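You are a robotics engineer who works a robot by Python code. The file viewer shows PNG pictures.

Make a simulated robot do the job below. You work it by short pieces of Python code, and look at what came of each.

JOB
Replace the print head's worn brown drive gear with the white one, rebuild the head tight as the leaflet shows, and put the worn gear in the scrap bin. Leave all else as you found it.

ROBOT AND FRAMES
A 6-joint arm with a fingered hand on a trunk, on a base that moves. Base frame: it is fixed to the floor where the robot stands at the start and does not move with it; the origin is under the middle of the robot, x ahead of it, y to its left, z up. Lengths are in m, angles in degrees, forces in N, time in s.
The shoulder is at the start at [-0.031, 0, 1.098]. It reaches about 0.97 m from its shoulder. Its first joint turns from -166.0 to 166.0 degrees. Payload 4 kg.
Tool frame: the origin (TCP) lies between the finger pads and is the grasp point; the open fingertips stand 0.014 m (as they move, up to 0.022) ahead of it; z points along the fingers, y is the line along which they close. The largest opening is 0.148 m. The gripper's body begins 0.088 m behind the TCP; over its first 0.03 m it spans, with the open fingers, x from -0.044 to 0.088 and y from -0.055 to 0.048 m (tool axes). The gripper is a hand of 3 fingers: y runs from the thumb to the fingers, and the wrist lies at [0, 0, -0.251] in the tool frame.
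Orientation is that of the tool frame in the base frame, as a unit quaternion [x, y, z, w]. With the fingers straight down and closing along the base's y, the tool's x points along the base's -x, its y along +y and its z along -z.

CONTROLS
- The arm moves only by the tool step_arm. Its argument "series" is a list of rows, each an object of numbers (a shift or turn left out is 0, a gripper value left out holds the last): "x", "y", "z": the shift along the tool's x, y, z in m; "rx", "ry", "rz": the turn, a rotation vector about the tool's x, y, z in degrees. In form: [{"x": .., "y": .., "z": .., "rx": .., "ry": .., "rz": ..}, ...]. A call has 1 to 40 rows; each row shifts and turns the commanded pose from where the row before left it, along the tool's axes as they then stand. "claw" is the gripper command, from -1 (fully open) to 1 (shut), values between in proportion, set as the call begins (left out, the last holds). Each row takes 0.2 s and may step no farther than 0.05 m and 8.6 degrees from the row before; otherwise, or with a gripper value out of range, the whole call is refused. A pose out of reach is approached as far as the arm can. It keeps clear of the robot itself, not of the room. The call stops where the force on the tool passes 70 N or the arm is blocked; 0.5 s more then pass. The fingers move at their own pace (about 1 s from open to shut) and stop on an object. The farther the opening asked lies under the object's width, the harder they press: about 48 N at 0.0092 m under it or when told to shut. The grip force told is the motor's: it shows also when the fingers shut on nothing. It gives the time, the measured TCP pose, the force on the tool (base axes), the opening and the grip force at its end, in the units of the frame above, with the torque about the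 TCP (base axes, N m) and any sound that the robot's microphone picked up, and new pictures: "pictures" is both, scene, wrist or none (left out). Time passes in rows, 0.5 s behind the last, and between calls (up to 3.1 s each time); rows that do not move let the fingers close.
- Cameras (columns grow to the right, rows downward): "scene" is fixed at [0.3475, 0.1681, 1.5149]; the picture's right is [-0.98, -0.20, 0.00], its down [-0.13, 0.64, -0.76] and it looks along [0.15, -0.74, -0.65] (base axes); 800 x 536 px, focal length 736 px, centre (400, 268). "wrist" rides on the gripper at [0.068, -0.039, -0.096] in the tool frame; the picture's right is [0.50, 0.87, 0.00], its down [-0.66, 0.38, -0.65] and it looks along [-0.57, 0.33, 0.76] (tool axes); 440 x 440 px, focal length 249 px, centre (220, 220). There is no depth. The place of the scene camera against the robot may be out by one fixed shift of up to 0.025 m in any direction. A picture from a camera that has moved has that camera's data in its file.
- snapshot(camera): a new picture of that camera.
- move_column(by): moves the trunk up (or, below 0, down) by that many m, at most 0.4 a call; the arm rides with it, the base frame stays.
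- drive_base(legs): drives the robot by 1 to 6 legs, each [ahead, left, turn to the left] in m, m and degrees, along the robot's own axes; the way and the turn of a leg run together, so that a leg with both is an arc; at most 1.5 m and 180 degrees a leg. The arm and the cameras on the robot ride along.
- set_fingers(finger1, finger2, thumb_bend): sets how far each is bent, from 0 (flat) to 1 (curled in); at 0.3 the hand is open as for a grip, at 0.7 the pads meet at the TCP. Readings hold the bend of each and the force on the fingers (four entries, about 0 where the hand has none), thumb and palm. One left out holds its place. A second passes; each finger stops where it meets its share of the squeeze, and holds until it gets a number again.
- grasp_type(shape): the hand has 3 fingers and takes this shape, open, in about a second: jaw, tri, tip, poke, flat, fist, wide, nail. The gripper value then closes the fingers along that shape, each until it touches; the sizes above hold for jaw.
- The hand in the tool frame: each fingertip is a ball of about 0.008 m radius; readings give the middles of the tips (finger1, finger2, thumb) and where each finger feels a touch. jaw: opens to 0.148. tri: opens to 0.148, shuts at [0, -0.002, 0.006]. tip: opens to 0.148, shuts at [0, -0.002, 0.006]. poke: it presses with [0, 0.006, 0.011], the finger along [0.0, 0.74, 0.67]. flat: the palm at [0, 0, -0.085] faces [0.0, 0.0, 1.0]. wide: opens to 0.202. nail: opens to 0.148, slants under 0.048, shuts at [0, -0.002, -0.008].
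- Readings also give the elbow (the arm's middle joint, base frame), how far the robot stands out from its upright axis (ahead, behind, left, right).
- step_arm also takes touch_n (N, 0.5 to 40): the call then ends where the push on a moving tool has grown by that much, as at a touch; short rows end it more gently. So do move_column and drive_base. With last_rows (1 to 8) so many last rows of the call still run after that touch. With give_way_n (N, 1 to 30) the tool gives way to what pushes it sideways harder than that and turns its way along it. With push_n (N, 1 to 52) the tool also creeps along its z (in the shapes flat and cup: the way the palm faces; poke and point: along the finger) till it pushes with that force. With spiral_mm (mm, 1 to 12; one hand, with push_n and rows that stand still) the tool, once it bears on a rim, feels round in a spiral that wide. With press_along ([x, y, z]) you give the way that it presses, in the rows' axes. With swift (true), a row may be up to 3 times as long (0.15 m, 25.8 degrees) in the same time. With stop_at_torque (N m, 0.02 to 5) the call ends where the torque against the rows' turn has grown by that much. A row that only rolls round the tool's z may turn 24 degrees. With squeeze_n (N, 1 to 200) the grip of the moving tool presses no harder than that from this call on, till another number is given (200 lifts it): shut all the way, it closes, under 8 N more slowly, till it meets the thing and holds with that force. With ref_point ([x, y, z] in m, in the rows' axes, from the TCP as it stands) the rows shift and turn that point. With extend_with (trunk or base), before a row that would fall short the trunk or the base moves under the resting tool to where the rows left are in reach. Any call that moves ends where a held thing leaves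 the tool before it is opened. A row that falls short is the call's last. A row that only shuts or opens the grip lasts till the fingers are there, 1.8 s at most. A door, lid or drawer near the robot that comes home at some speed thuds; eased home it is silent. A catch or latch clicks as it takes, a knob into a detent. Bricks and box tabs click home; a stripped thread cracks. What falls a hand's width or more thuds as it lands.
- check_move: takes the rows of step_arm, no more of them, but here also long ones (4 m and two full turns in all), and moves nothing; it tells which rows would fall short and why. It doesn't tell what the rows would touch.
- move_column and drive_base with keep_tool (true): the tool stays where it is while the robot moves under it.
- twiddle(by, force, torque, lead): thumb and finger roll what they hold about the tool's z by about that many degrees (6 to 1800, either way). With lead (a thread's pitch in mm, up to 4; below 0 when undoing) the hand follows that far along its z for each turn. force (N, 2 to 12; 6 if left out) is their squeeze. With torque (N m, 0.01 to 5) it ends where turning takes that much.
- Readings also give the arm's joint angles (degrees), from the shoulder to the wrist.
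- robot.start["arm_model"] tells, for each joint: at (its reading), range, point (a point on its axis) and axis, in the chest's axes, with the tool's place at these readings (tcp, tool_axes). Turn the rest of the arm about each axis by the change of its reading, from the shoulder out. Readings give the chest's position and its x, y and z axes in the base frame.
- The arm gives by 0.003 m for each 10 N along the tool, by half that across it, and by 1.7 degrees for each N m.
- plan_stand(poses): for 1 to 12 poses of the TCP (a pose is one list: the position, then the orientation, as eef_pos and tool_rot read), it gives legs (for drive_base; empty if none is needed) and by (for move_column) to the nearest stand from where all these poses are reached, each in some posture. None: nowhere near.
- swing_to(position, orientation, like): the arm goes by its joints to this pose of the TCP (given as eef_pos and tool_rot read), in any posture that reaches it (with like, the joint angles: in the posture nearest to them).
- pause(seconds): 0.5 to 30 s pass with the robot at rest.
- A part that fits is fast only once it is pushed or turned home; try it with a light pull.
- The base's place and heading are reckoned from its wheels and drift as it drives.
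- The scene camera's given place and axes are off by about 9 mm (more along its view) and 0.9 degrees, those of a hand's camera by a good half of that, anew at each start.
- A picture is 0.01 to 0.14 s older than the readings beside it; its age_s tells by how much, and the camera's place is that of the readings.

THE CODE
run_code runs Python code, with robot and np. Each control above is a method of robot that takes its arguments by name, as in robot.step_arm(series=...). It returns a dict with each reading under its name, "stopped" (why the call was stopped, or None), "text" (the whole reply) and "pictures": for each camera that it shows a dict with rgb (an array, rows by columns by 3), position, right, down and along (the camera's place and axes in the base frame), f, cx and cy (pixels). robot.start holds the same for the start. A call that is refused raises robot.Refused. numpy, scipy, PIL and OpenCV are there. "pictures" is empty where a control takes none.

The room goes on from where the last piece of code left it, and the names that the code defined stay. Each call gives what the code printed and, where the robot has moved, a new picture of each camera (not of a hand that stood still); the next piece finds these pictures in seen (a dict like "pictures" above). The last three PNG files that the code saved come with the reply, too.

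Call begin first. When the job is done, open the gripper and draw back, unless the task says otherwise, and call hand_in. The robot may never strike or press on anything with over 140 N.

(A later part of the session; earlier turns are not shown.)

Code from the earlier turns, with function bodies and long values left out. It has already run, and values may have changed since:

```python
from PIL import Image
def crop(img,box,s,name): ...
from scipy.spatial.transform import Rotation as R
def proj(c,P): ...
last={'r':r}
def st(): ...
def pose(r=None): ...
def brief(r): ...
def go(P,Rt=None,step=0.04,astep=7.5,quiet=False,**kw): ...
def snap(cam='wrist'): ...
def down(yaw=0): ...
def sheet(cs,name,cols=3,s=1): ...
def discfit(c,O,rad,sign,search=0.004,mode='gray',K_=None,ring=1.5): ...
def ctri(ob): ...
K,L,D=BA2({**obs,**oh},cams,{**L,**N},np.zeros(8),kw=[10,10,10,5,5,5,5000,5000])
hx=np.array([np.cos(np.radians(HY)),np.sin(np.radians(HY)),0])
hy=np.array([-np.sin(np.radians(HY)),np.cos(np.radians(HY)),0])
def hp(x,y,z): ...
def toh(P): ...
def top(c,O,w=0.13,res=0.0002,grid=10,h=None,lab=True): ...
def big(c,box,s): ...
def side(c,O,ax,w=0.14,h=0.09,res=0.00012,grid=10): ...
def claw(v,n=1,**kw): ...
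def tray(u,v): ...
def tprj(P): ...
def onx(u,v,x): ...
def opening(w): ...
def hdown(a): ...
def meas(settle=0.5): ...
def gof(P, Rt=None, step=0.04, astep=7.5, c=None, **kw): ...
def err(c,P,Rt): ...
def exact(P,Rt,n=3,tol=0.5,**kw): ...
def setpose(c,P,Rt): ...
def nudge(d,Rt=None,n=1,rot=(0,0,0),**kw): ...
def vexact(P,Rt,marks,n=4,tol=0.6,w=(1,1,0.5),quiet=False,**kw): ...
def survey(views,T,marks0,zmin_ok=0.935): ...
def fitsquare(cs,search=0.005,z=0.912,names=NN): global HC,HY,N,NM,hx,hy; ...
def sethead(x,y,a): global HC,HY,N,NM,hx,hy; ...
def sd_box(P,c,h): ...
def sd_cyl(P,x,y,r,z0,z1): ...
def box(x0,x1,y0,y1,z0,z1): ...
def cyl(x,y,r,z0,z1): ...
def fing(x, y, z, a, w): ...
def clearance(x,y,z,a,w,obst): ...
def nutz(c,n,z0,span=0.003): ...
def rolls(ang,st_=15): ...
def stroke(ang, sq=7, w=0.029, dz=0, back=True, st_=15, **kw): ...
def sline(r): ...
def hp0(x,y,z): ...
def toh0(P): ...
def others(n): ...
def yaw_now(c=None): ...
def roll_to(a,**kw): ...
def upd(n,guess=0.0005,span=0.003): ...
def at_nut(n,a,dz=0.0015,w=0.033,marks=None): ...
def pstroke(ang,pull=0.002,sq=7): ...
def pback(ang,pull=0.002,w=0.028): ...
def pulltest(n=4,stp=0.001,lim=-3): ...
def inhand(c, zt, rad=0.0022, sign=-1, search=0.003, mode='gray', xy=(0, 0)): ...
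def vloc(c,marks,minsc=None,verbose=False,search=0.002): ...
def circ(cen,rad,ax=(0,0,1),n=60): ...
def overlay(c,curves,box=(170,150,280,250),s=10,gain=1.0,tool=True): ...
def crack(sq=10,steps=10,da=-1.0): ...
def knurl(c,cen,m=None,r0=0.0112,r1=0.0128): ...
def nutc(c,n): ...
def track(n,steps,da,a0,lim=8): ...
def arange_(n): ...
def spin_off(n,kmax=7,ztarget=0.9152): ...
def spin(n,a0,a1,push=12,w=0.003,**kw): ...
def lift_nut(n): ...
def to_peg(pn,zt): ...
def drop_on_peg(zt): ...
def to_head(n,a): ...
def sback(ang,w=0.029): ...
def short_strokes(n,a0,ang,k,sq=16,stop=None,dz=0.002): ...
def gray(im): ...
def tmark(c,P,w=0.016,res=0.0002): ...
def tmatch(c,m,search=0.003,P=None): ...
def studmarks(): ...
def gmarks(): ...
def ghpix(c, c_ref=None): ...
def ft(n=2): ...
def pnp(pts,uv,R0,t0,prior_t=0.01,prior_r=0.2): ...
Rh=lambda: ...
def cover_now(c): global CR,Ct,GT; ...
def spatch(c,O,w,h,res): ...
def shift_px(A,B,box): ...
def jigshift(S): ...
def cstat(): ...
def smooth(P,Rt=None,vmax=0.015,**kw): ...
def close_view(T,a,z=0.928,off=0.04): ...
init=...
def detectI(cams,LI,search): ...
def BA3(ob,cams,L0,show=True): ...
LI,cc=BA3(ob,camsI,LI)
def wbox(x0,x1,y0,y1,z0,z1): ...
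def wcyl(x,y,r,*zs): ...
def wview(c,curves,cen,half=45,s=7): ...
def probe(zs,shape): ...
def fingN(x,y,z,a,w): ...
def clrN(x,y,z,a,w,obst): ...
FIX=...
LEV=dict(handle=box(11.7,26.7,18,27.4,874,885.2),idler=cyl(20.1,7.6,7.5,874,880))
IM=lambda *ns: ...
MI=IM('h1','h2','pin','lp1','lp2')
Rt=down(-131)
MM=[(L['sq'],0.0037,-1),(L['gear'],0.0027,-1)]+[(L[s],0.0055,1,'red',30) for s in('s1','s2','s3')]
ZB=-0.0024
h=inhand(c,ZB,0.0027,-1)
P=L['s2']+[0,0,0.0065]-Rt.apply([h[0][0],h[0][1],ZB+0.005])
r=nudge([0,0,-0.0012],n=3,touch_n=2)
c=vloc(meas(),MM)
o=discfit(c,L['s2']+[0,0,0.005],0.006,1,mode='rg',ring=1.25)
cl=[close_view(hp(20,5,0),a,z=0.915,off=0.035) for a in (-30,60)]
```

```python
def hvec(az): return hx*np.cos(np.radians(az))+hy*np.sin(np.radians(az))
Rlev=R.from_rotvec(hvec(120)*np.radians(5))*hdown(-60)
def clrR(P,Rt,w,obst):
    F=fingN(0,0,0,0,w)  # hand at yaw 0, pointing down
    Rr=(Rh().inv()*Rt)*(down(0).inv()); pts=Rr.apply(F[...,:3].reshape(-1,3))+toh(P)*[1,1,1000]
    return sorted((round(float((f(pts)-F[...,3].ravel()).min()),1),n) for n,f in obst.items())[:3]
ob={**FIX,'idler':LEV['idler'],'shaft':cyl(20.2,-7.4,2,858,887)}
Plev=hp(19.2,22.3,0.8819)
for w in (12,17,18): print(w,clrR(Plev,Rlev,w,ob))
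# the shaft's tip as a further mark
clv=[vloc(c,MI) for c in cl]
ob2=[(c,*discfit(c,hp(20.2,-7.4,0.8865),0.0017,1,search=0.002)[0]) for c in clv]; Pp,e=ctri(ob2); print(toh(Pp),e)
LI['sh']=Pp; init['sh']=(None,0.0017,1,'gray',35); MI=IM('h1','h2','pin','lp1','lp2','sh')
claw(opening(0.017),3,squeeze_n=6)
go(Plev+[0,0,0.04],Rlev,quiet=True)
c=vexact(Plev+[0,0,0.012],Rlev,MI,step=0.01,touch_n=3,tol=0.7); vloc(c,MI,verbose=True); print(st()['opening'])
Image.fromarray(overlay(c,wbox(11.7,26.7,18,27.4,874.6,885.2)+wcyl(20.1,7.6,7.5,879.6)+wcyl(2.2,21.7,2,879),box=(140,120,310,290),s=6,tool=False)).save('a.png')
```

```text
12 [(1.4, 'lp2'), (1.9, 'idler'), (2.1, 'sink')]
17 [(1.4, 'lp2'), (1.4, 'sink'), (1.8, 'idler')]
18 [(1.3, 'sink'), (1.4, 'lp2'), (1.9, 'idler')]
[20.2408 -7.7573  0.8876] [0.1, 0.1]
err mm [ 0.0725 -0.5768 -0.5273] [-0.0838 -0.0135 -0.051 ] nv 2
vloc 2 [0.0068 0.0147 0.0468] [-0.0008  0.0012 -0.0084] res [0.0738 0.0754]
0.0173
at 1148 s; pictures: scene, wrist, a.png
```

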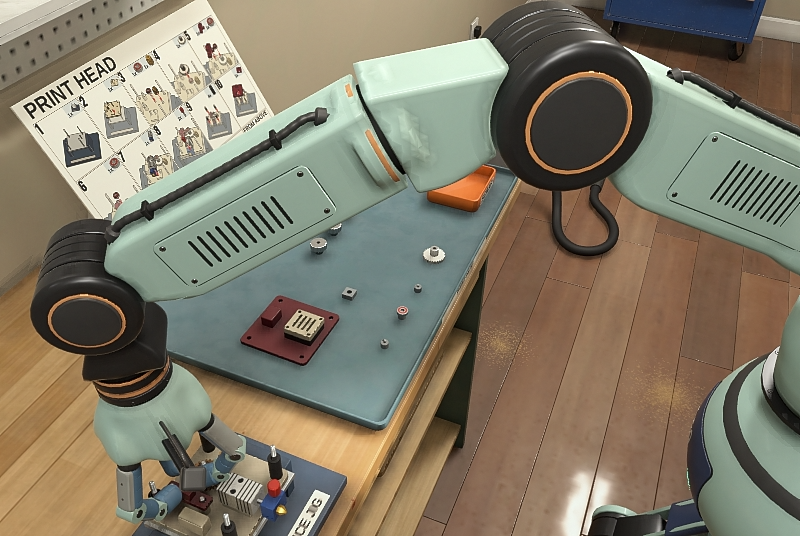

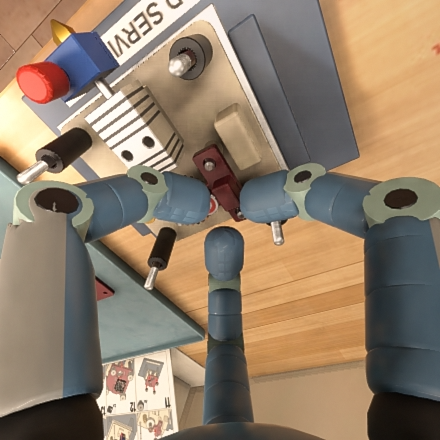

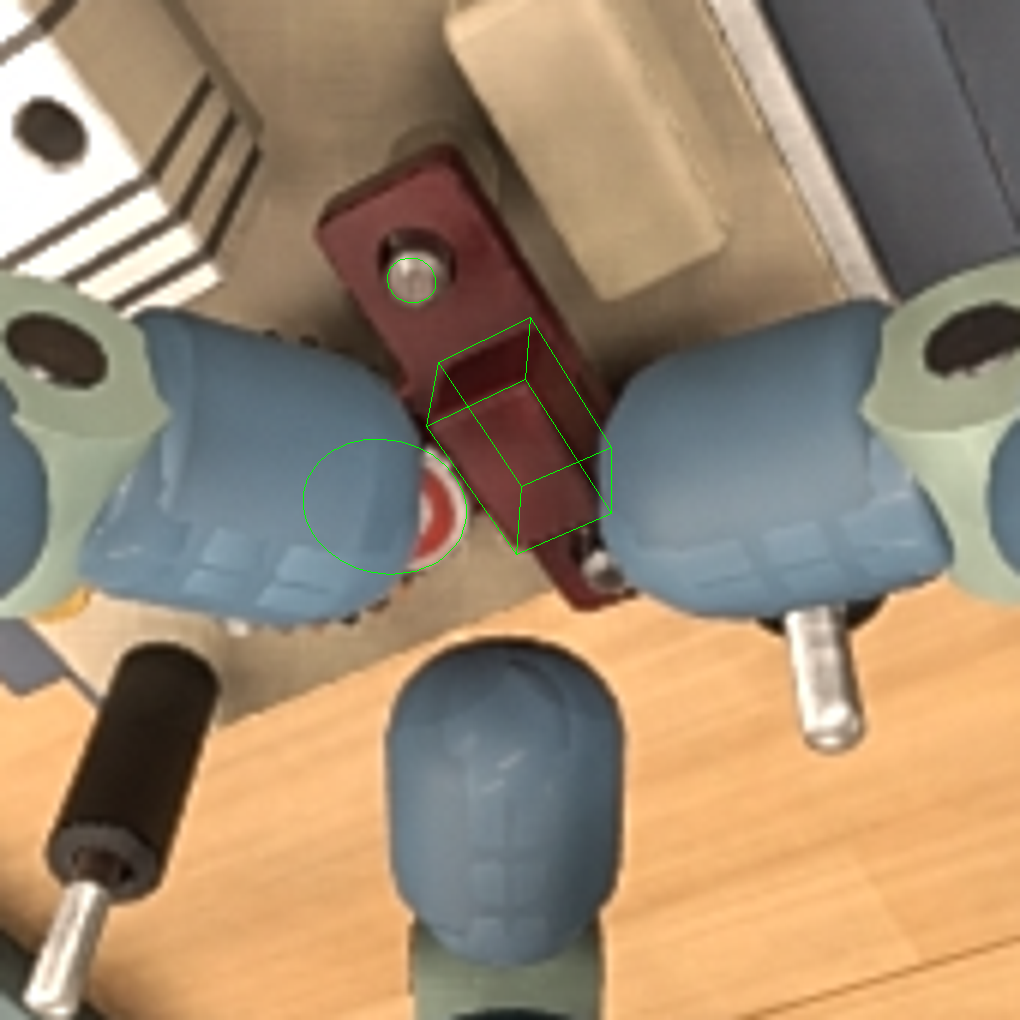

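```python
r=gof(Plev,Rlev,c=c,step=0.002,touch_n=2.5); brief(r)
c=vexact(Plev,Rlev,MI,touch_n=2.5,tol=0.6,w=(1,1,1.3),n=5); cv0=c; print(st()['mean force'],st().get('touch'))
r=claw(1,4,squeeze_n=6); print(sline(r),r['mean force'],r['fingertips'],r.get('touch'))
c=vloc(meas(),MI); cv1=c; print(toh(c['P']),sline(st()),st().get('touch'))
sheet([big(x,(160,130,290,260),5) for x in (cv0,c)],'a.png',cols=2)
```

```text
t 1150.1 pos [0.6123, -0.184, 0.8807] F [0.2, -0.1, -0.1] T [-0.03, 0.0, 0.0] open 0.0173 grip 0.0 stop None
err mm [-0.4552 -0.033   0.0691] [ 0.4044  0.2011 -0.032 ] nv 3
[0.21, 0.07, 0.19] None
F[0.7, -0.6, 2.4] Tz-0.01 op0.0099 ff[3.2, 5.1, 5.1] J7 4.6  [0.26, -0.16, 1.46] [[0.0107, 0.0065, -0.0081], [-0.0125, 0.0073, -0.0077], [0.0004, -0.0117, -0.0074]] [[0.0042, 0.006, -0.0006], [-0.0074, 0.0055, -0.0016], [0.001, -0.009, -0.0002]]
[18.5912 22.121   0.8828] F[0.2, -0.5, 3.2] Tz0.00 op0.0099 ff[3.2, 5.6, 5.1] J7 4.6  [[0.0045, 0.0062, -0.0014], [-0.0072, 0.0052, -0.0002], [0.001, -0.0089, 0.0005]]
at 1153 s; pictures: scene, wrist, a.png
```

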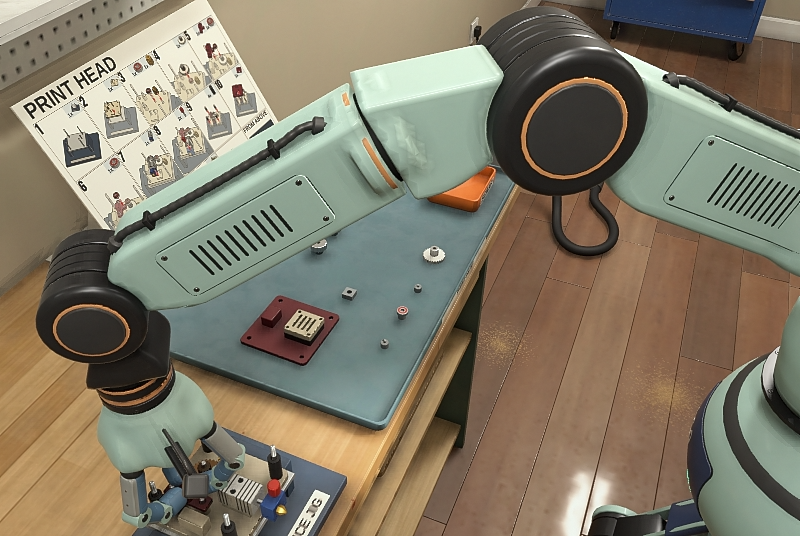

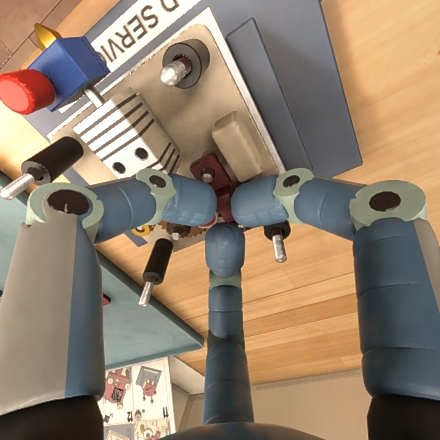

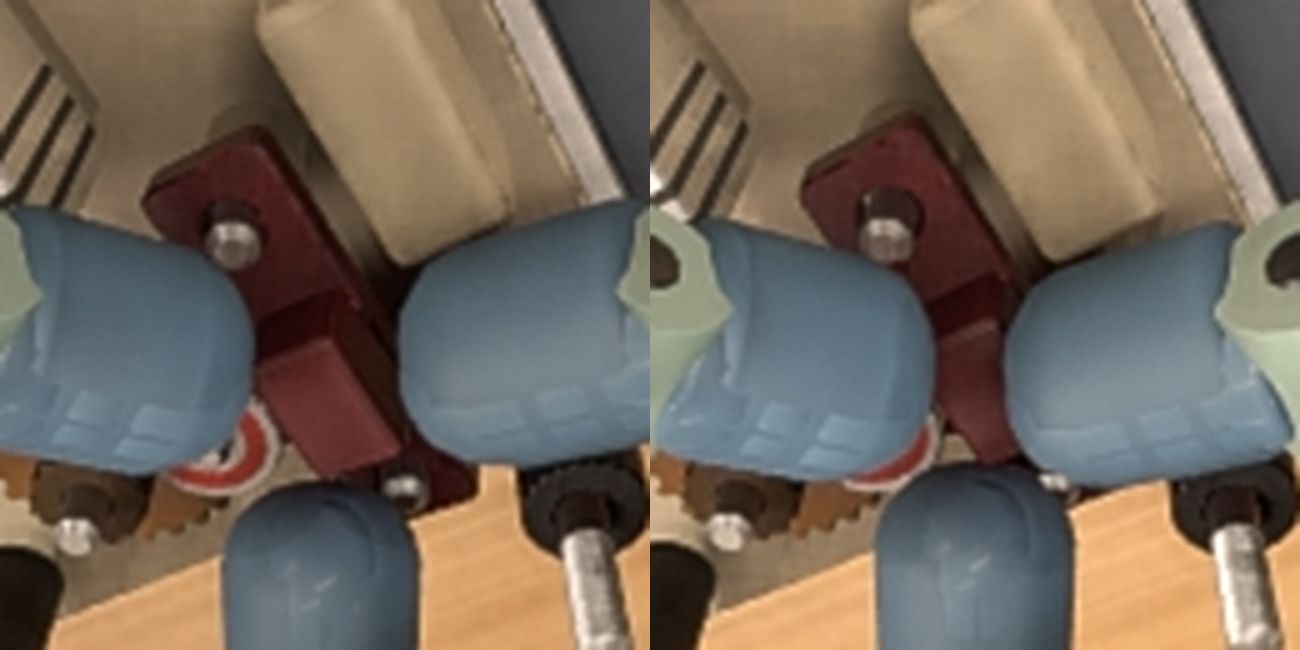

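```python
ims=[c]
for i in range(3):
    r=nudge([0,0,0.002],n=2,touch_n=6); c=vloc(meas(),IM('h1','h2','sh')); ims.append(c)
    print(toh(c['P']),sline(st()),st()['mean force'],st().get('touch'))
sheet([big(x,(180,145,260,235),5) for x in ims],'a.png',cols=4)
```

```text
[18.7086 22.0341  0.8843] F[-0.1, -0.5, -0.1] Tz-0.04 op0.0098 ff[2.5, 5.0, 4.6] J7 4.6  [0.13, 0.24, -0.03] [[0.0054, 0.0043, -0.001], [-0.007, 0.0047, -0.0009], [0.0012, -0.009, -0.0002]]
[18.7899 21.8038  0.8861] F[-1.2, 0.0, -0.3] Tz0.00 op0.0098 ff[2.8, 4.7, 4.7] J7 4.5  [0.17, -0.29, 0.28] [[0.0049, 0.0049, -0.0006], [-0.0076, 0.005, -0.001], [0.0011, -0.0094, 0.0]]
[18.7718 22.1705  0.8887] F[-0.1, 0.2, -0.2] Tz0.00 op0.0098 ff[2.2, 4.1, 4.1] J7 4.5  [-0.08, -0.18, 0.11] [[0.0061, 0.0035, -0.0008], [-0.0071, 0.0049, -0.0007], [0.0, -0.0085, -0.0008]]
at 1156 s; pictures: scene, wrist, a.png
```

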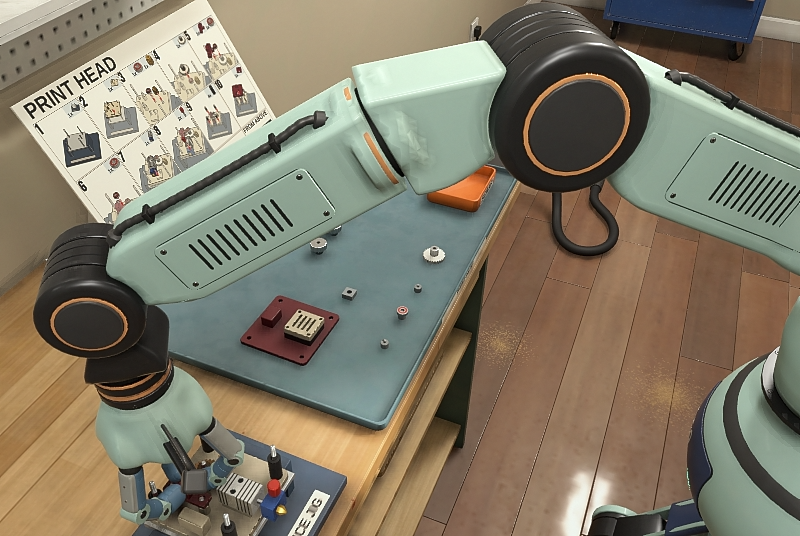

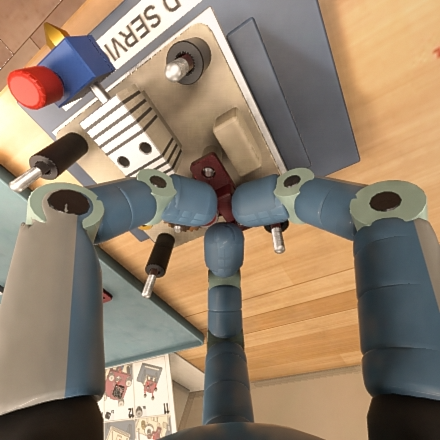

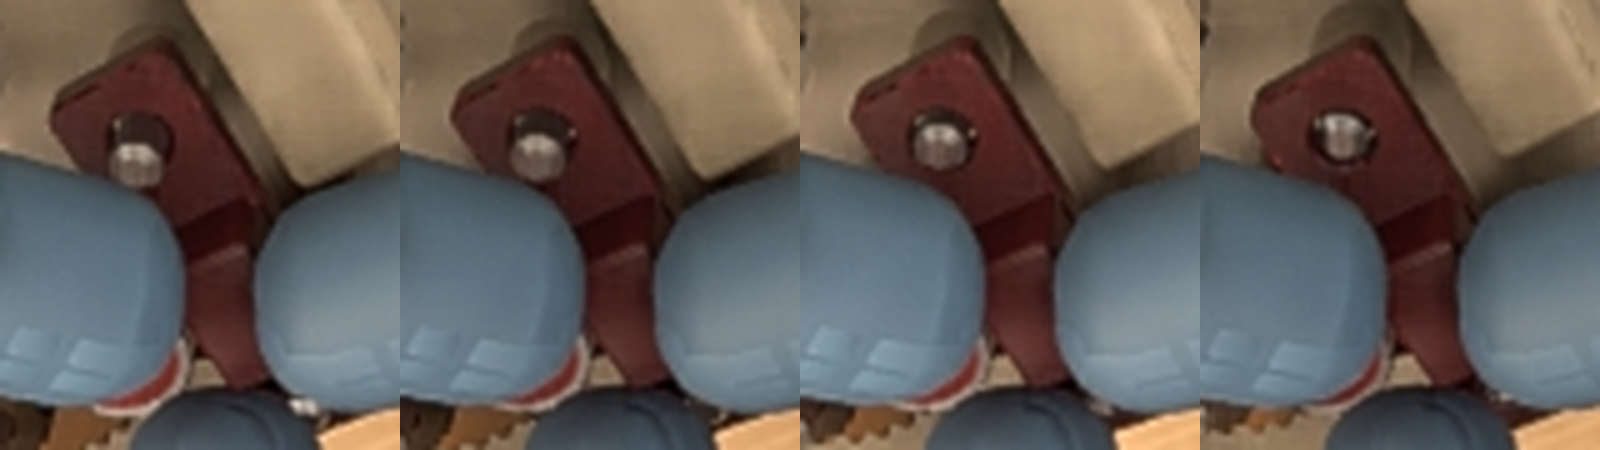

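```python
cA=c; robot.pause(seconds=4); cB=meas(); print('creep',shift_px(cA,cB,(190,152,222,182)),sline(st()))
lev_ref=[c]
if max(abs(x) for x in shift_px(cA,cB,(190,152,222,182))[:2])<0.5:
    for i in range(3):
        r=nudge([0,0,0.003],n=2,touch_n=5); c=vloc(meas(),IM('h1','h2','sh')); lev_ref.append(c)
        print(toh(c['P']),sline(st()),shift_px(cA,c,(190,152,222,182)))
    sheet([big(x,(180,145,260,235),5) for x in lev_ref],'a.png',cols=4)
```

```text
creep (np.float64(0.125), np.float64(0.0), 0.98) F[-0.7, 0.2, 0.1] Tz-0.03 op0.0100 ff[2.3, 3.8, 4.3] J7 4.5 
[18.7375 22.4521  0.8928] F[-1.0, -0.1, 0.7] Tz0.00 op0.0100 ff[2.5, 3.8, 4.4] J7 4.5  (np.float64(0.375), np.float64(-0.125), 0.8)
[18.5964 22.8264  0.8944] F[0.6, -1.0, 0.8] Tz0.02 op0.0104 ff[2.4, 3.7, 4.0] J7 4.6  (np.float64(0.25), np.float64(-0.125), 0.75)
[18.5213 23.2001  0.8985] F[0.1, 0.0, 0.6] Tz-0.02 op0.0103 ff[3.4, 3.5, 3.7] J7 4.6  (np.float64(-0.375), np.float64(-0.125), 0.74)
at 1165 s; pictures: scene, wrist, a.png
```

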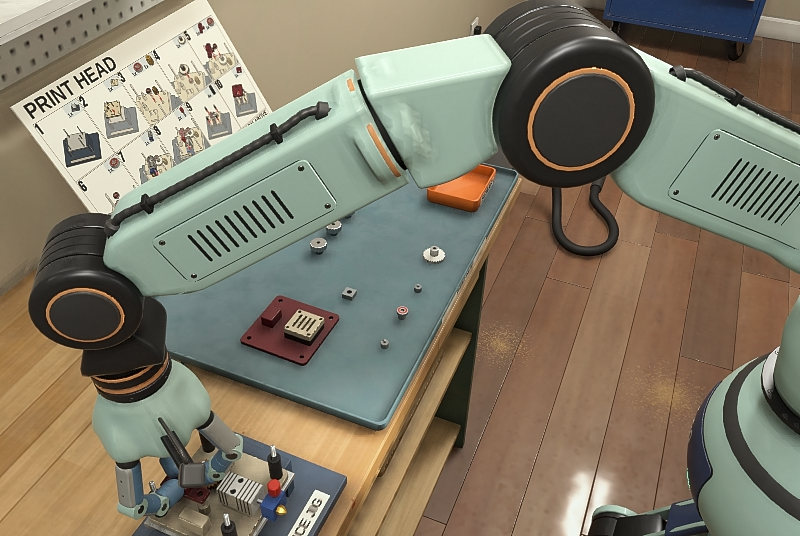

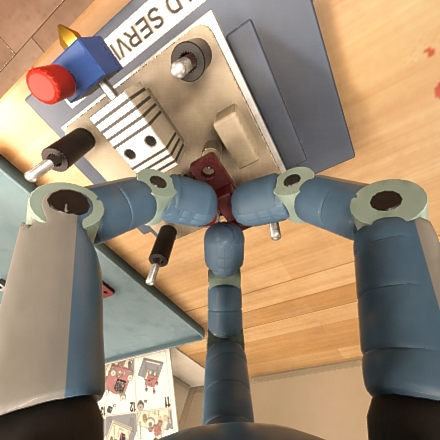

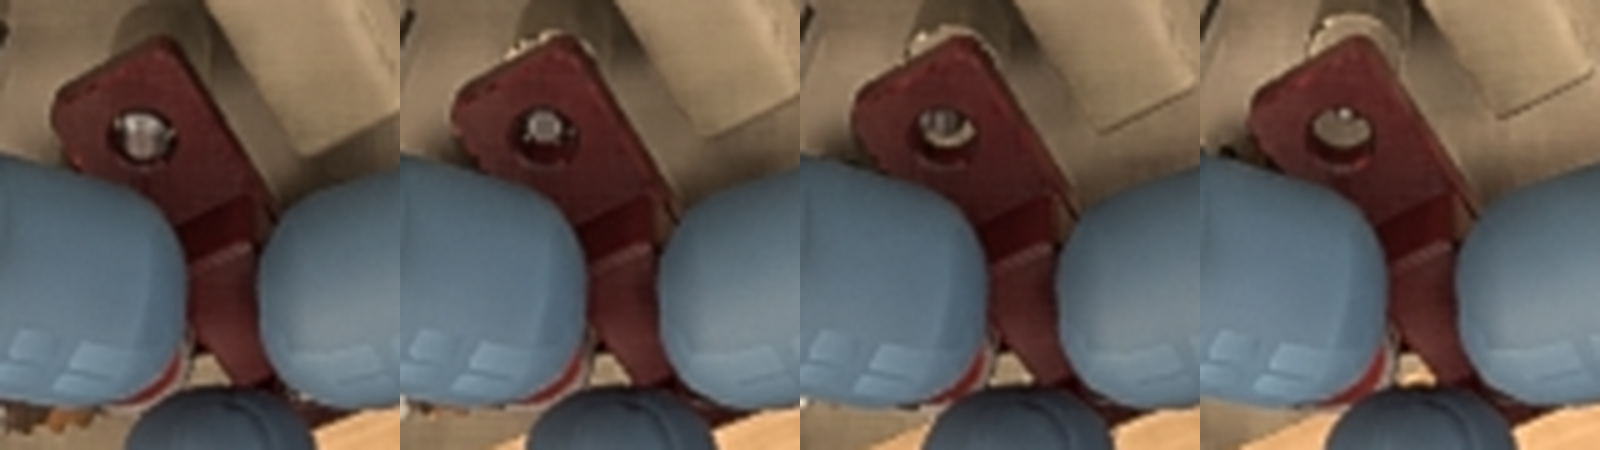

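```python
r=smooth(pose()[0]+[0,0,0.035],Rlev,vmax=0.008); print(sline(r))
PL=np.array([0.553,-0.668,0])
r=smooth([0.56,-0.45,0.93],Rlev,vmax=0.018); print(sline(r))
r=smooth(PL+[0,0,0.84],Rlev,vmax=0.018); print(sline(r))
r=smooth(PL+[0,0,0.803],Rlev,vmax=0.008); c=meas(); print(c['P'],sline(r),shift_px(lev_ref[-1],c,(190,152,222,182)))
Image.fromarray(big(c,(160,130,290,260),5)).save('a.png')
s=snap('scene'); u,v=proj(s,c['P']); crop(s['rgb'],(int(u-50),int(v-50),int(u+50),int(v+40)),8,'b.png')
```

```text
F[-0.1, -0.2, 0.2] Tz-0.01 op0.0100 ff[3.4, 3.5, 3.7] J7 4.9 
F[-1.0, -0.2, -0.1] Tz0.02 op0.0093 ff[3.5, 4.5, 3.8] J7 -19.3 
F[-0.3, 0.4, 0.3] Tz-0.01 op0.0090 ff[3.4, 3.6, 3.2] J7 -41.5 
[ 0.5544 -0.6669  0.8025] F[-0.6, 0.3, -0.2] Tz-0.02 op0.0089 ff[3.6, 3.7, 2.9] J7 -41.7  (np.float64(1.125), np.float64(0.0), 0.83)
at 1178 s; pictures: scene, wrist, a.png, b.png
```

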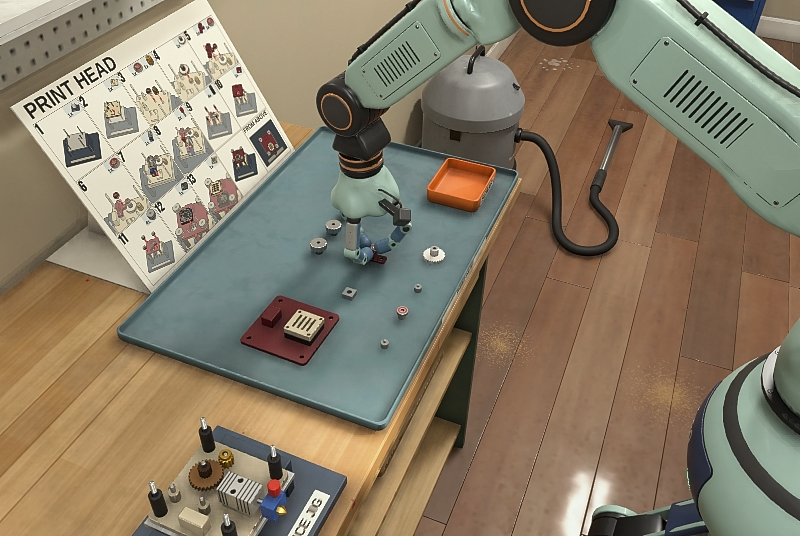

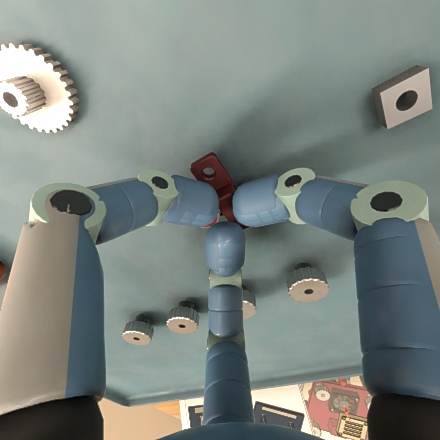

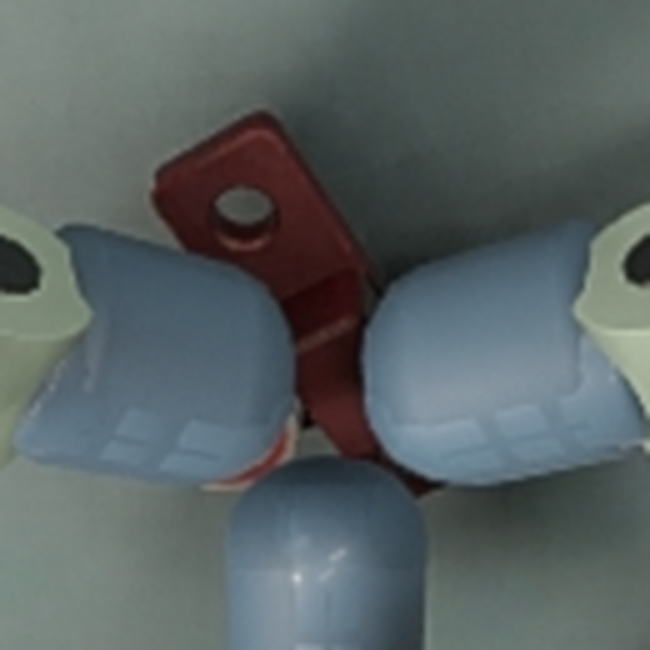

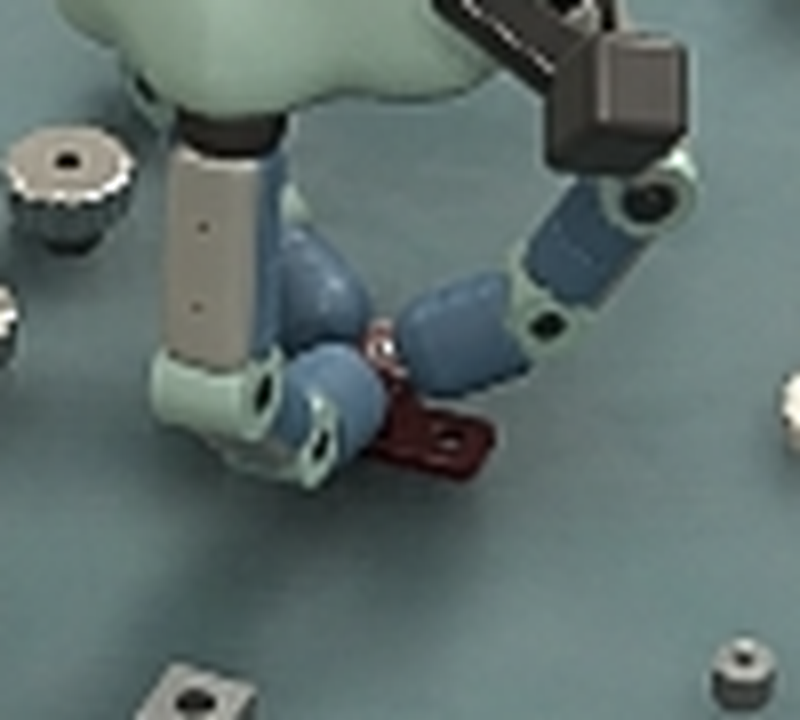

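```python
r=nudge([0,0,-0.010],n=12,touch_n=2.5); c=meas(); print(c['P'],sline(r),st()['mean force']); PLdown=c['P'].copy()
if c['P'][2]<0.7975:
    claw(opening(0.02),3); nudge([0,0,0.02],n=3); cLev=meas()
    Image.fromarray(big(cLev,(160,120,290,250),5)).save('a.png')
    nudge([0,0,0.13],n=4,claw=opening(0.05))
    go([0.57,-0.30,0.96],hdown(-60),quiet=True)
    go(hp(20,-7,0.93),hdown(-50),quiet=True)
    cg_=[vloc(close_view(hp(18,-10,0),a,z=0.916,off=o),MI) for a,o in ((-120,0.04),(-50,0.035),(60,0.05),(15,0.045))]
    sheet([top(c,hp(18,-10,0.868),0.07,0.0001,grid=10) for c in cg_],'b.png',cols=2)
```

```text
[ 0.5538 -0.6668  0.7978] F[0.6, 0.9, 0.2] Tz0.00 op0.0091 ff[4.0, 4.0, 2.8] J7 -41.6 stopped in row 10: the force on the tool changed by as much as was asked; the commanded pose now lies on the row's line, as far along as the tool got [0.26, 0.27, -0.55]
at 1181 s; pictures: scene, wrist
```

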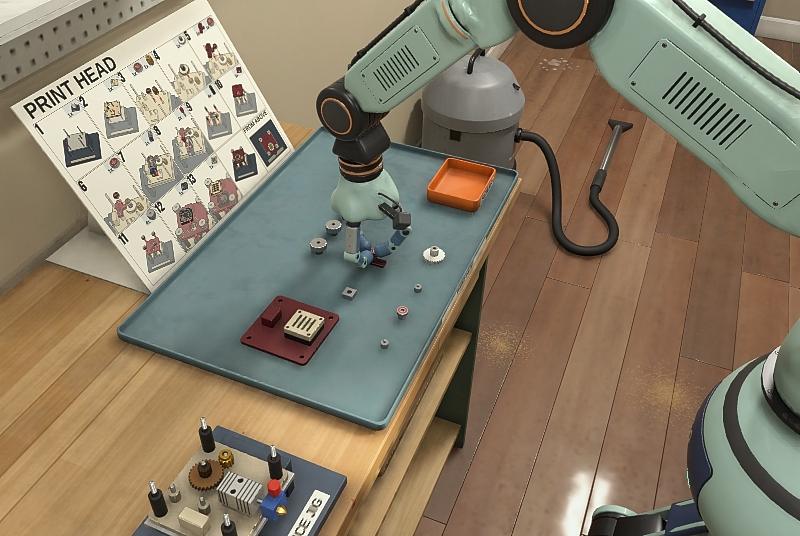

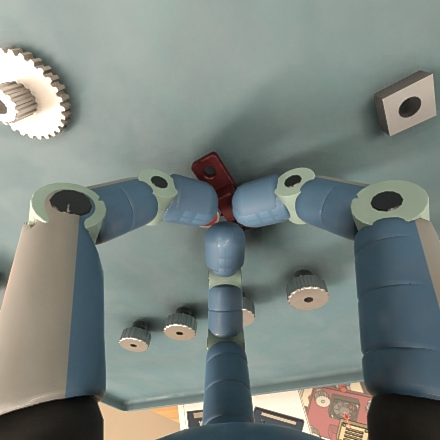

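```python
def ease(n,stp=0.0006,lim=1.2):
    for i in range(n):
        v=pose()[1].inv().apply([0,0,-stp]); r=robot.step_arm(series=[dict(x=float(v[0]),y=float(v[1]),z=float(v[2])),{},{},{}]); last['r']=r
        print(r['eef_pos'],r['mean force'],[r['finger forces'][i] for i in (0,1,4)])
        if r['mean force'][2]>lim: return True
    return False
print(ease(5)); c=meas(); print(c['P'],shift_px(lev_ref[-1],c,(190,152,222,182)))
```

```text
[0.5542, -0.6671, 0.7976] [0.21, -0.08, 0.02] [4.0, 4.2, 2.7]
[0.5539, -0.6679, 0.798] [0.17, 0.35, 2.25] [6.4, 6.0, 4.5]
True
[ 0.5532 -0.667   0.7974] (np.float64(4.125), np.float64(-1.625), 0.77)
at 1184 s; pictures: scene, wrist
```

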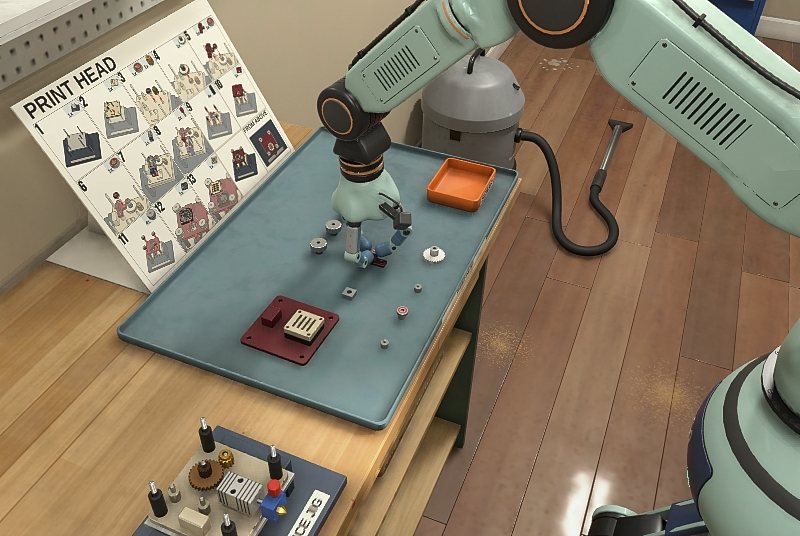

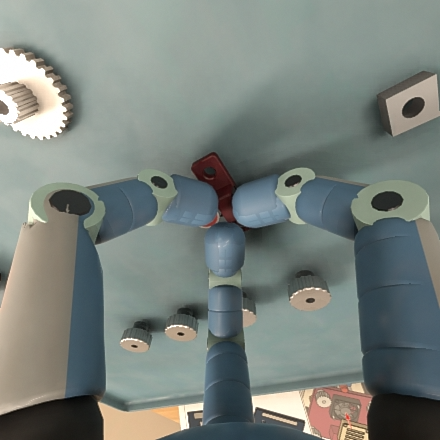

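```python
PLdown=c['P'].copy()
claw(opening(0.02),3); nudge([0,0,0.02],n=3); cLev=meas()
Image.fromarray(big(cLev,(160,120,290,250),5)).save('a.png')
nudge([0,0,0.13],n=4,claw=opening(0.05))
go([0.57,-0.30,0.96],hdown(-60),quiet=True)
go(hp(20,-7,0.93),hdown(-50),quiet=True)
cg_=[vloc(close_view(hp(18,-10,0),a,z=0.916,off=o),MI) for a,o in ((-120,0.04),(-50,0.035),(15,0.045),(60,0.05))]
sheet([top(c,hp(18,-10,0.868),0.07,0.0001,grid=10) for c in cg_],'b.png',cols=2)
```

```text
at 1202 s; pictures: scene, wrist, a.png, b.png
```

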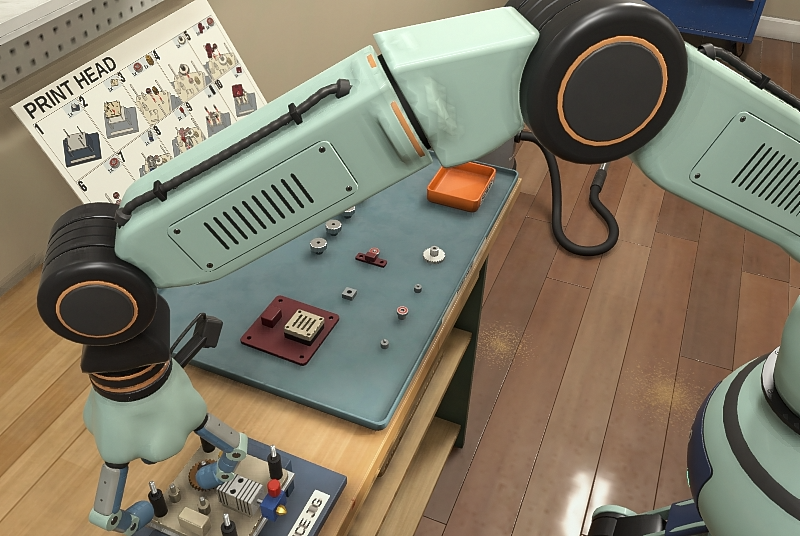

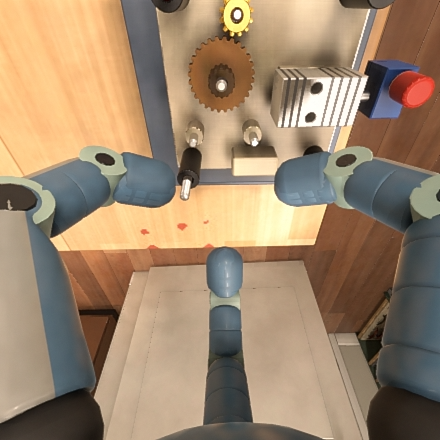

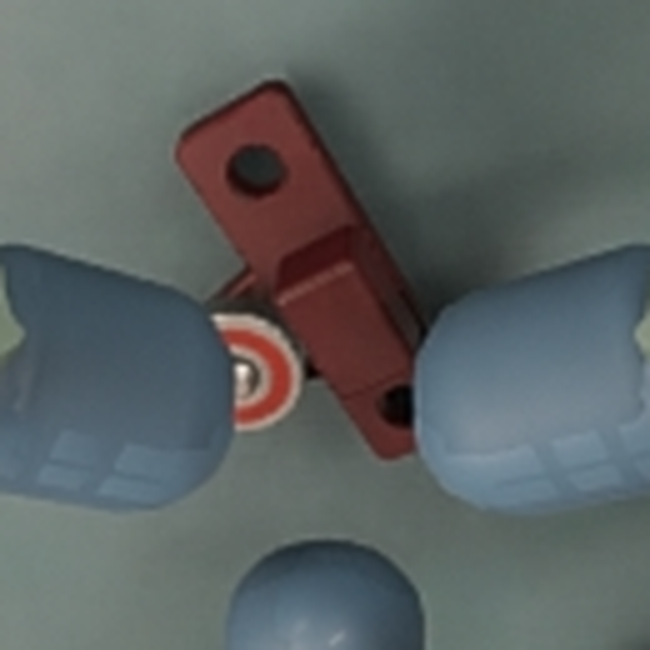

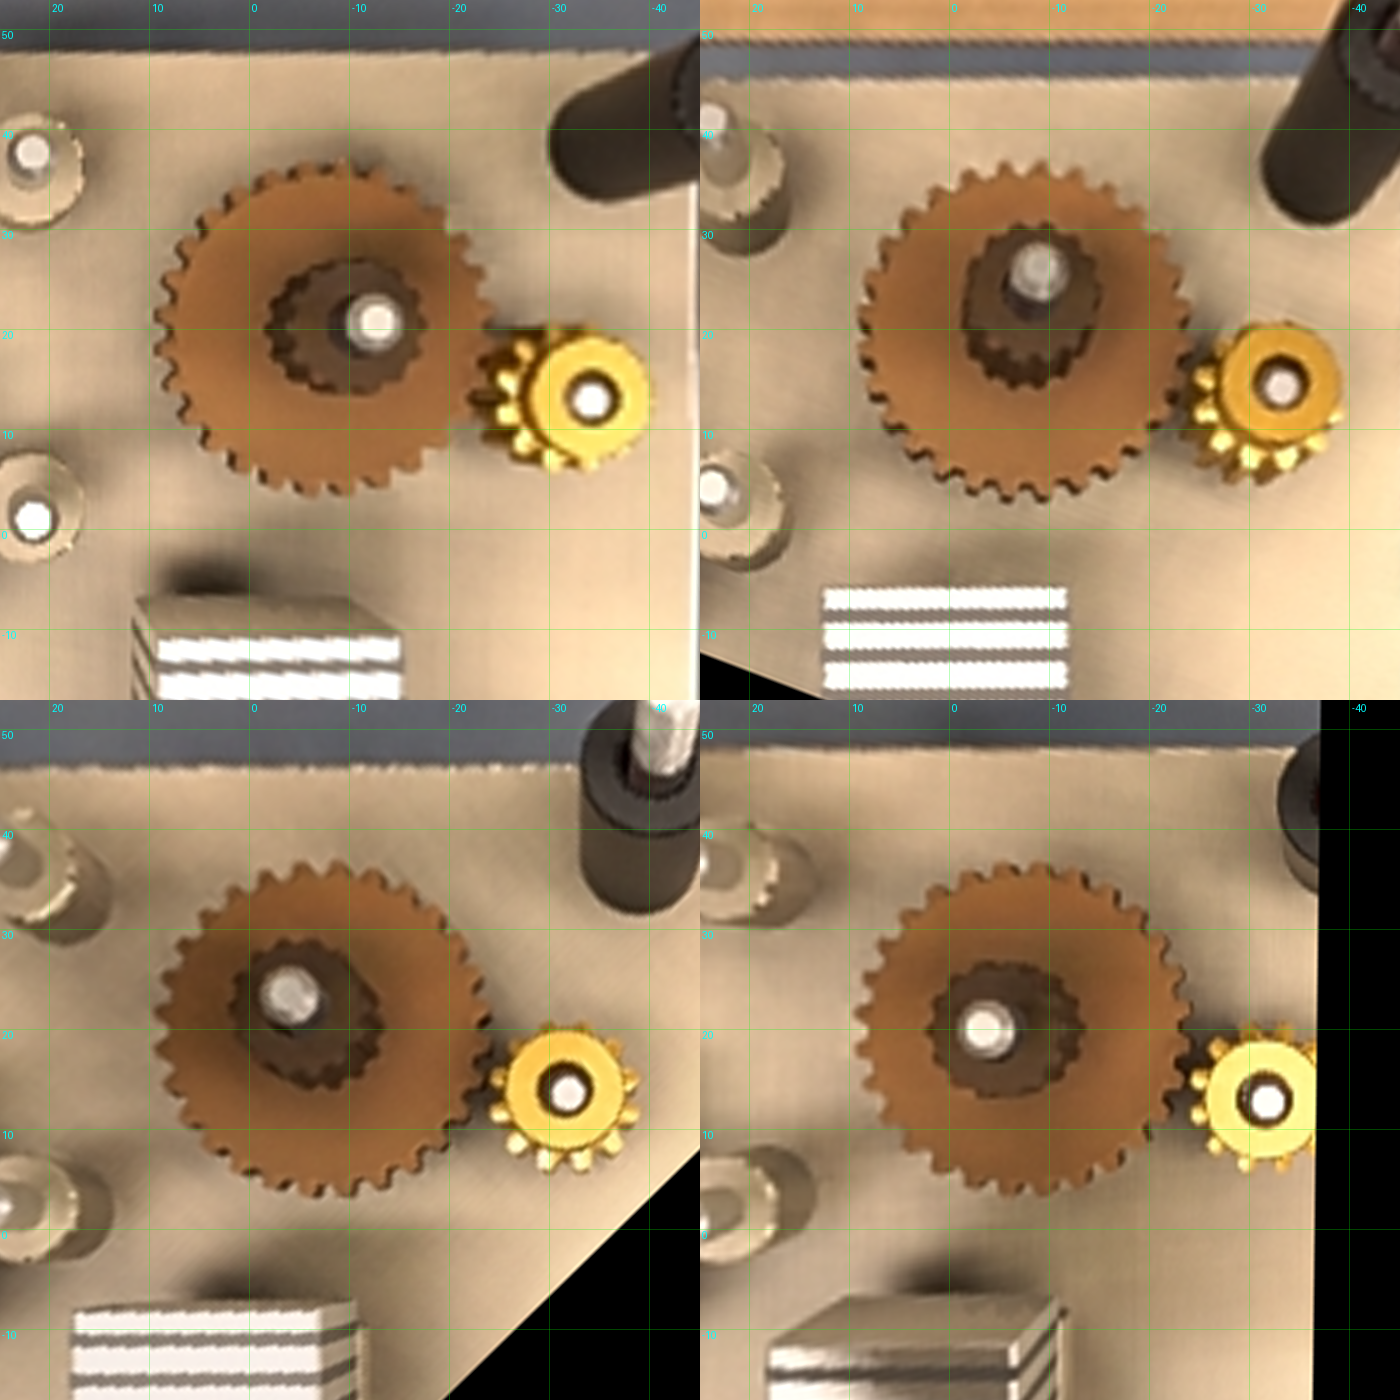

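```python
for n,z in (('sh',0.8875),('lp1',0.8788),('lp2',0.8788),('pin',0.8734)):
    ob2=[]
    for c in cg_+clv:
        o=discfit(c,LI[n],init[n][1],1,search=0.0015)
        if o and o[2]>25: ob2.append((c,*o[0]))
    Pp,e=ctri(ob2); print(n,toh(Pp),e)
    if n=='sh': LI[n]=Pp
SH=toh(LI['sh'])
MI=IM('h1','h2','pin','lp1','lp2','sh')
claw(opening(0.016),3,squeeze_n=6)
Rg=hdown(-50); Pg=hp(SH[0],SH[1],0.877)
go(Pg+[0,0,0.045],Rg,quiet=True)
c=vexact(Pg+[0,0,0.016],Rg,MI,step=0.01,touch_n=3,tol=0.7); print(st()['opening'])
r=gof(Pg,Rg,c=c,step=0.002,touch_n=2.5); brief(r)
c=vexact(Pg,Rg,MI,touch_n=2.5,tol=0.6,w=(1,1,1),n=5); cv0=c; print(st()['mean force'],st().get('touch'))
r=claw(1,4,squeeze_n=6); print(sline(r),r['mean force'],r['fingertips'],r.get('touch'))
c=vloc(meas(),MI); cv1=c; print(toh(c['P']),sline(st()),st().get('touch'))
sheet([big(x,(160,130,290,260),5) for x in (cv0,c)],'a.png',cols=2)
```

```text
sh [20.0377 -7.877   0.8867] [0.2, 0.6, 0.7, 0.4, 0.6, 0.3]
lp1 [ 2.2047 21.8401  0.8795] [0.2, 0.2, 0.4, 0.3, 0.2, 0.4]
lp2 [35.8215 21.8005  0.8794] [0.1, 0.4, 0.4, 0.5, 0.3, 0.5]
pin [ 13.105  -31.8671   0.8735] [0.1, 0.1, 0.0, 0.1, 0.1, 0.0]
err mm [-0.7114 -0.0613  2.4193] [0.3642 0.0379 0.0288] nv 3
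0.0157
t 1215.4 pos [0.6079, -0.2157, 0.8734] F [-0.3, 0.4, 0.9] T [-0.01, -0.03, 0.01] open 0.0157 grip 0.0 stop None
err mm [0.2189 0.1642 0.3204] [ 0.3148  0.0224 -0.0374] nv 3
[-0.03, 0.18, -0.11] None
F[0.6, 0.2, 1.7] Tz-0.03 op0.0097 ff[3.4, 2.8, 2.7] J7 -7.1  [-0.13, 0.46, 0.97] [[0.0102, 0.0047, -0.009], [-0.0103, 0.0057, -0.0088], [0.0006, -0.0116, -0.0083]] [[0.0046, 0.0038, -0.0049], [-0.0044, 0.0032, -0.006], [-0.0005, -0.0066, -0.0062]]
[20.0716 -7.5798  0.8774] F[0.1, 1.0, 1.3] Tz0.00 op0.0097 ff[3.5, 2.8, 2.8] J7 -7.1  [[0.0047, 0.0048, -0.004], [-0.0049, 0.0027, -0.0059], [-0.0011, -0.0073, -0.006]]
at 1221 s; pictures: scene, wrist, a.png
```

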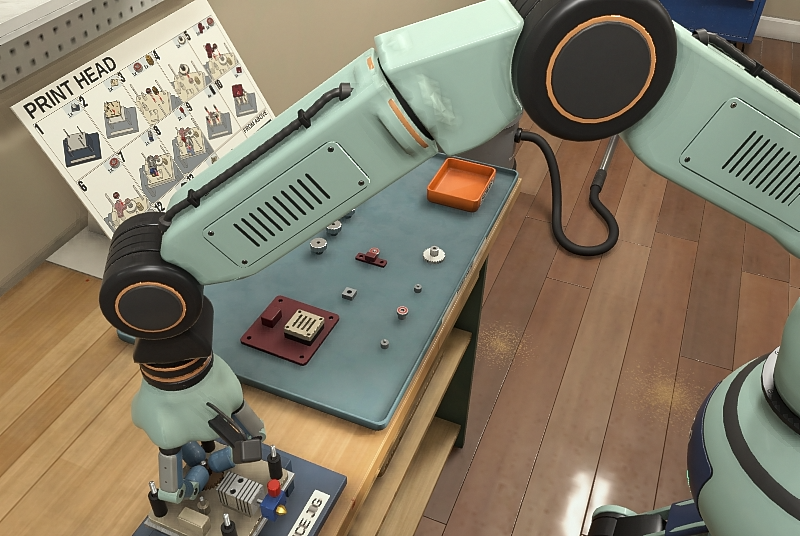

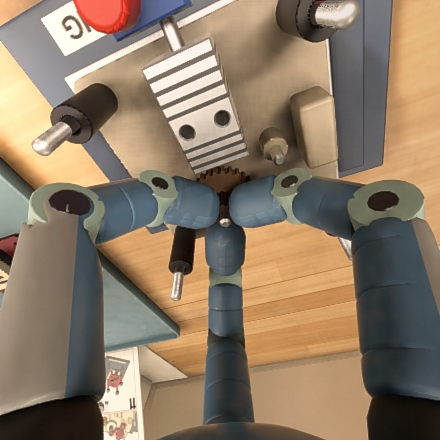

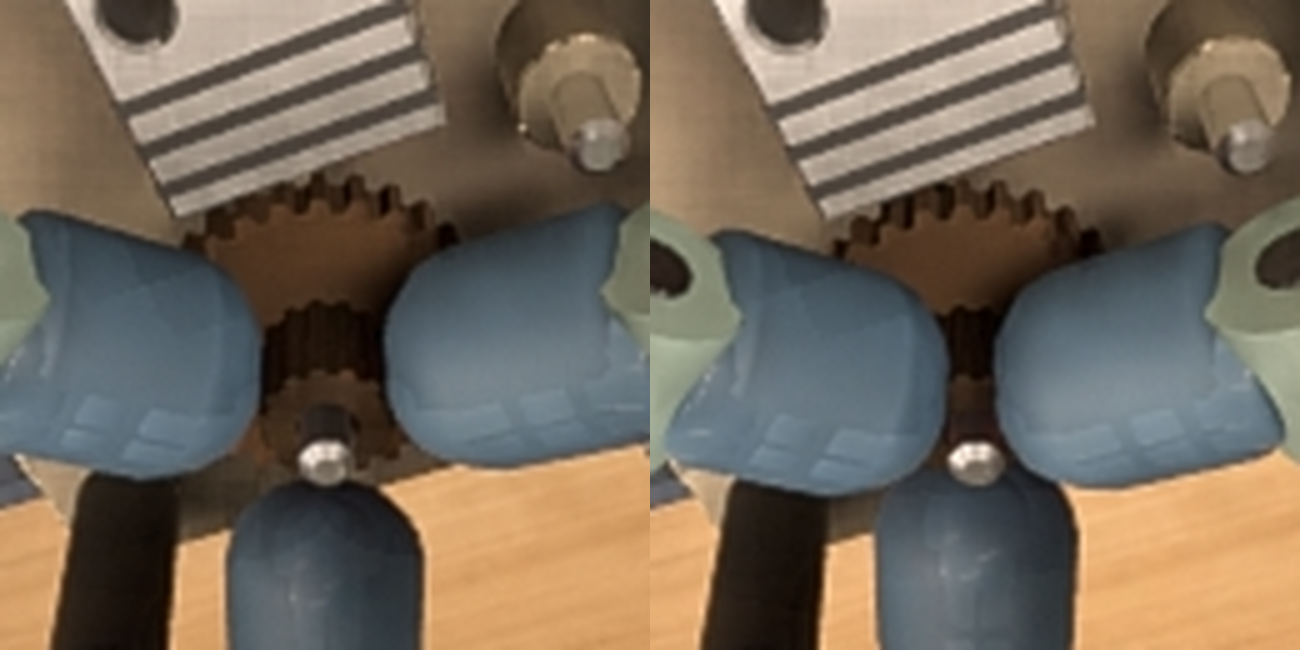

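```python
ims=[c]
for i in range(4):
    r=nudge([0,0,0.005],n=4,touch_n=5); c=vloc(meas(),IM('h1','h2','lp1')); ims.append(c)
    print(toh(c['P']),sline(st()),st()['mean force'],st().get('touch'),r['stopped'])
    if r['stopped']: break
sheet([big(x,(185,150,265,240),4) for x in ims],'a.png',cols=5)
```

```text
[20.489  -7.7102  0.8801] F[-1.1, -0.2, -0.1] Tz-0.01 op0.0089 ff[2.2, 2.1, 2.4] J7 -7.1  [-0.26, 0.59, -0.08] [[0.0041, 0.0041, -0.0012], [-0.0048, 0.0043, -0.0018], [-0.001, -0.0074, -0.0023]] None
[20.2699 -7.3262  0.8844] F[-0.1, -0.7, 0.4] Tz-0.02 op0.0088 ff[1.9, 2.1, 2.3] J7 -7.1  [-0.31, -0.05, -0.35] [[0.0035, 0.004, -0.0019], [-0.0047, 0.0046, -0.0018], [-0.0003, -0.0068, -0.0024]] None
[20.3647 -8.0584  0.8879] F[0.2, 0.7, -0.5] Tz-0.03 op0.0089 ff[1.6, 2.2, 1.9] J7 -7.2  [0.64, 0.03, -0.11] [[0.0056, 0.0038, -0.0023], [-0.0052, 0.004, -0.0018], [-0.0006, -0.0079, -0.0019]] None
[21.1676 -7.7112  0.8925] F[0.4, 0.7, -0.9] Tz-0.04 op0.0084 ff[2.5, 2.4, 1.7] J7 -7.2  [-0.16, 0.11, -0.32] [[0.0054, 0.0037, -0.0016], [-0.0051, 0.0024, -0.0013], [-0.0005, -0.0074, -0.002]] None
at 1228 s; pictures: scene, wrist, a.png
```

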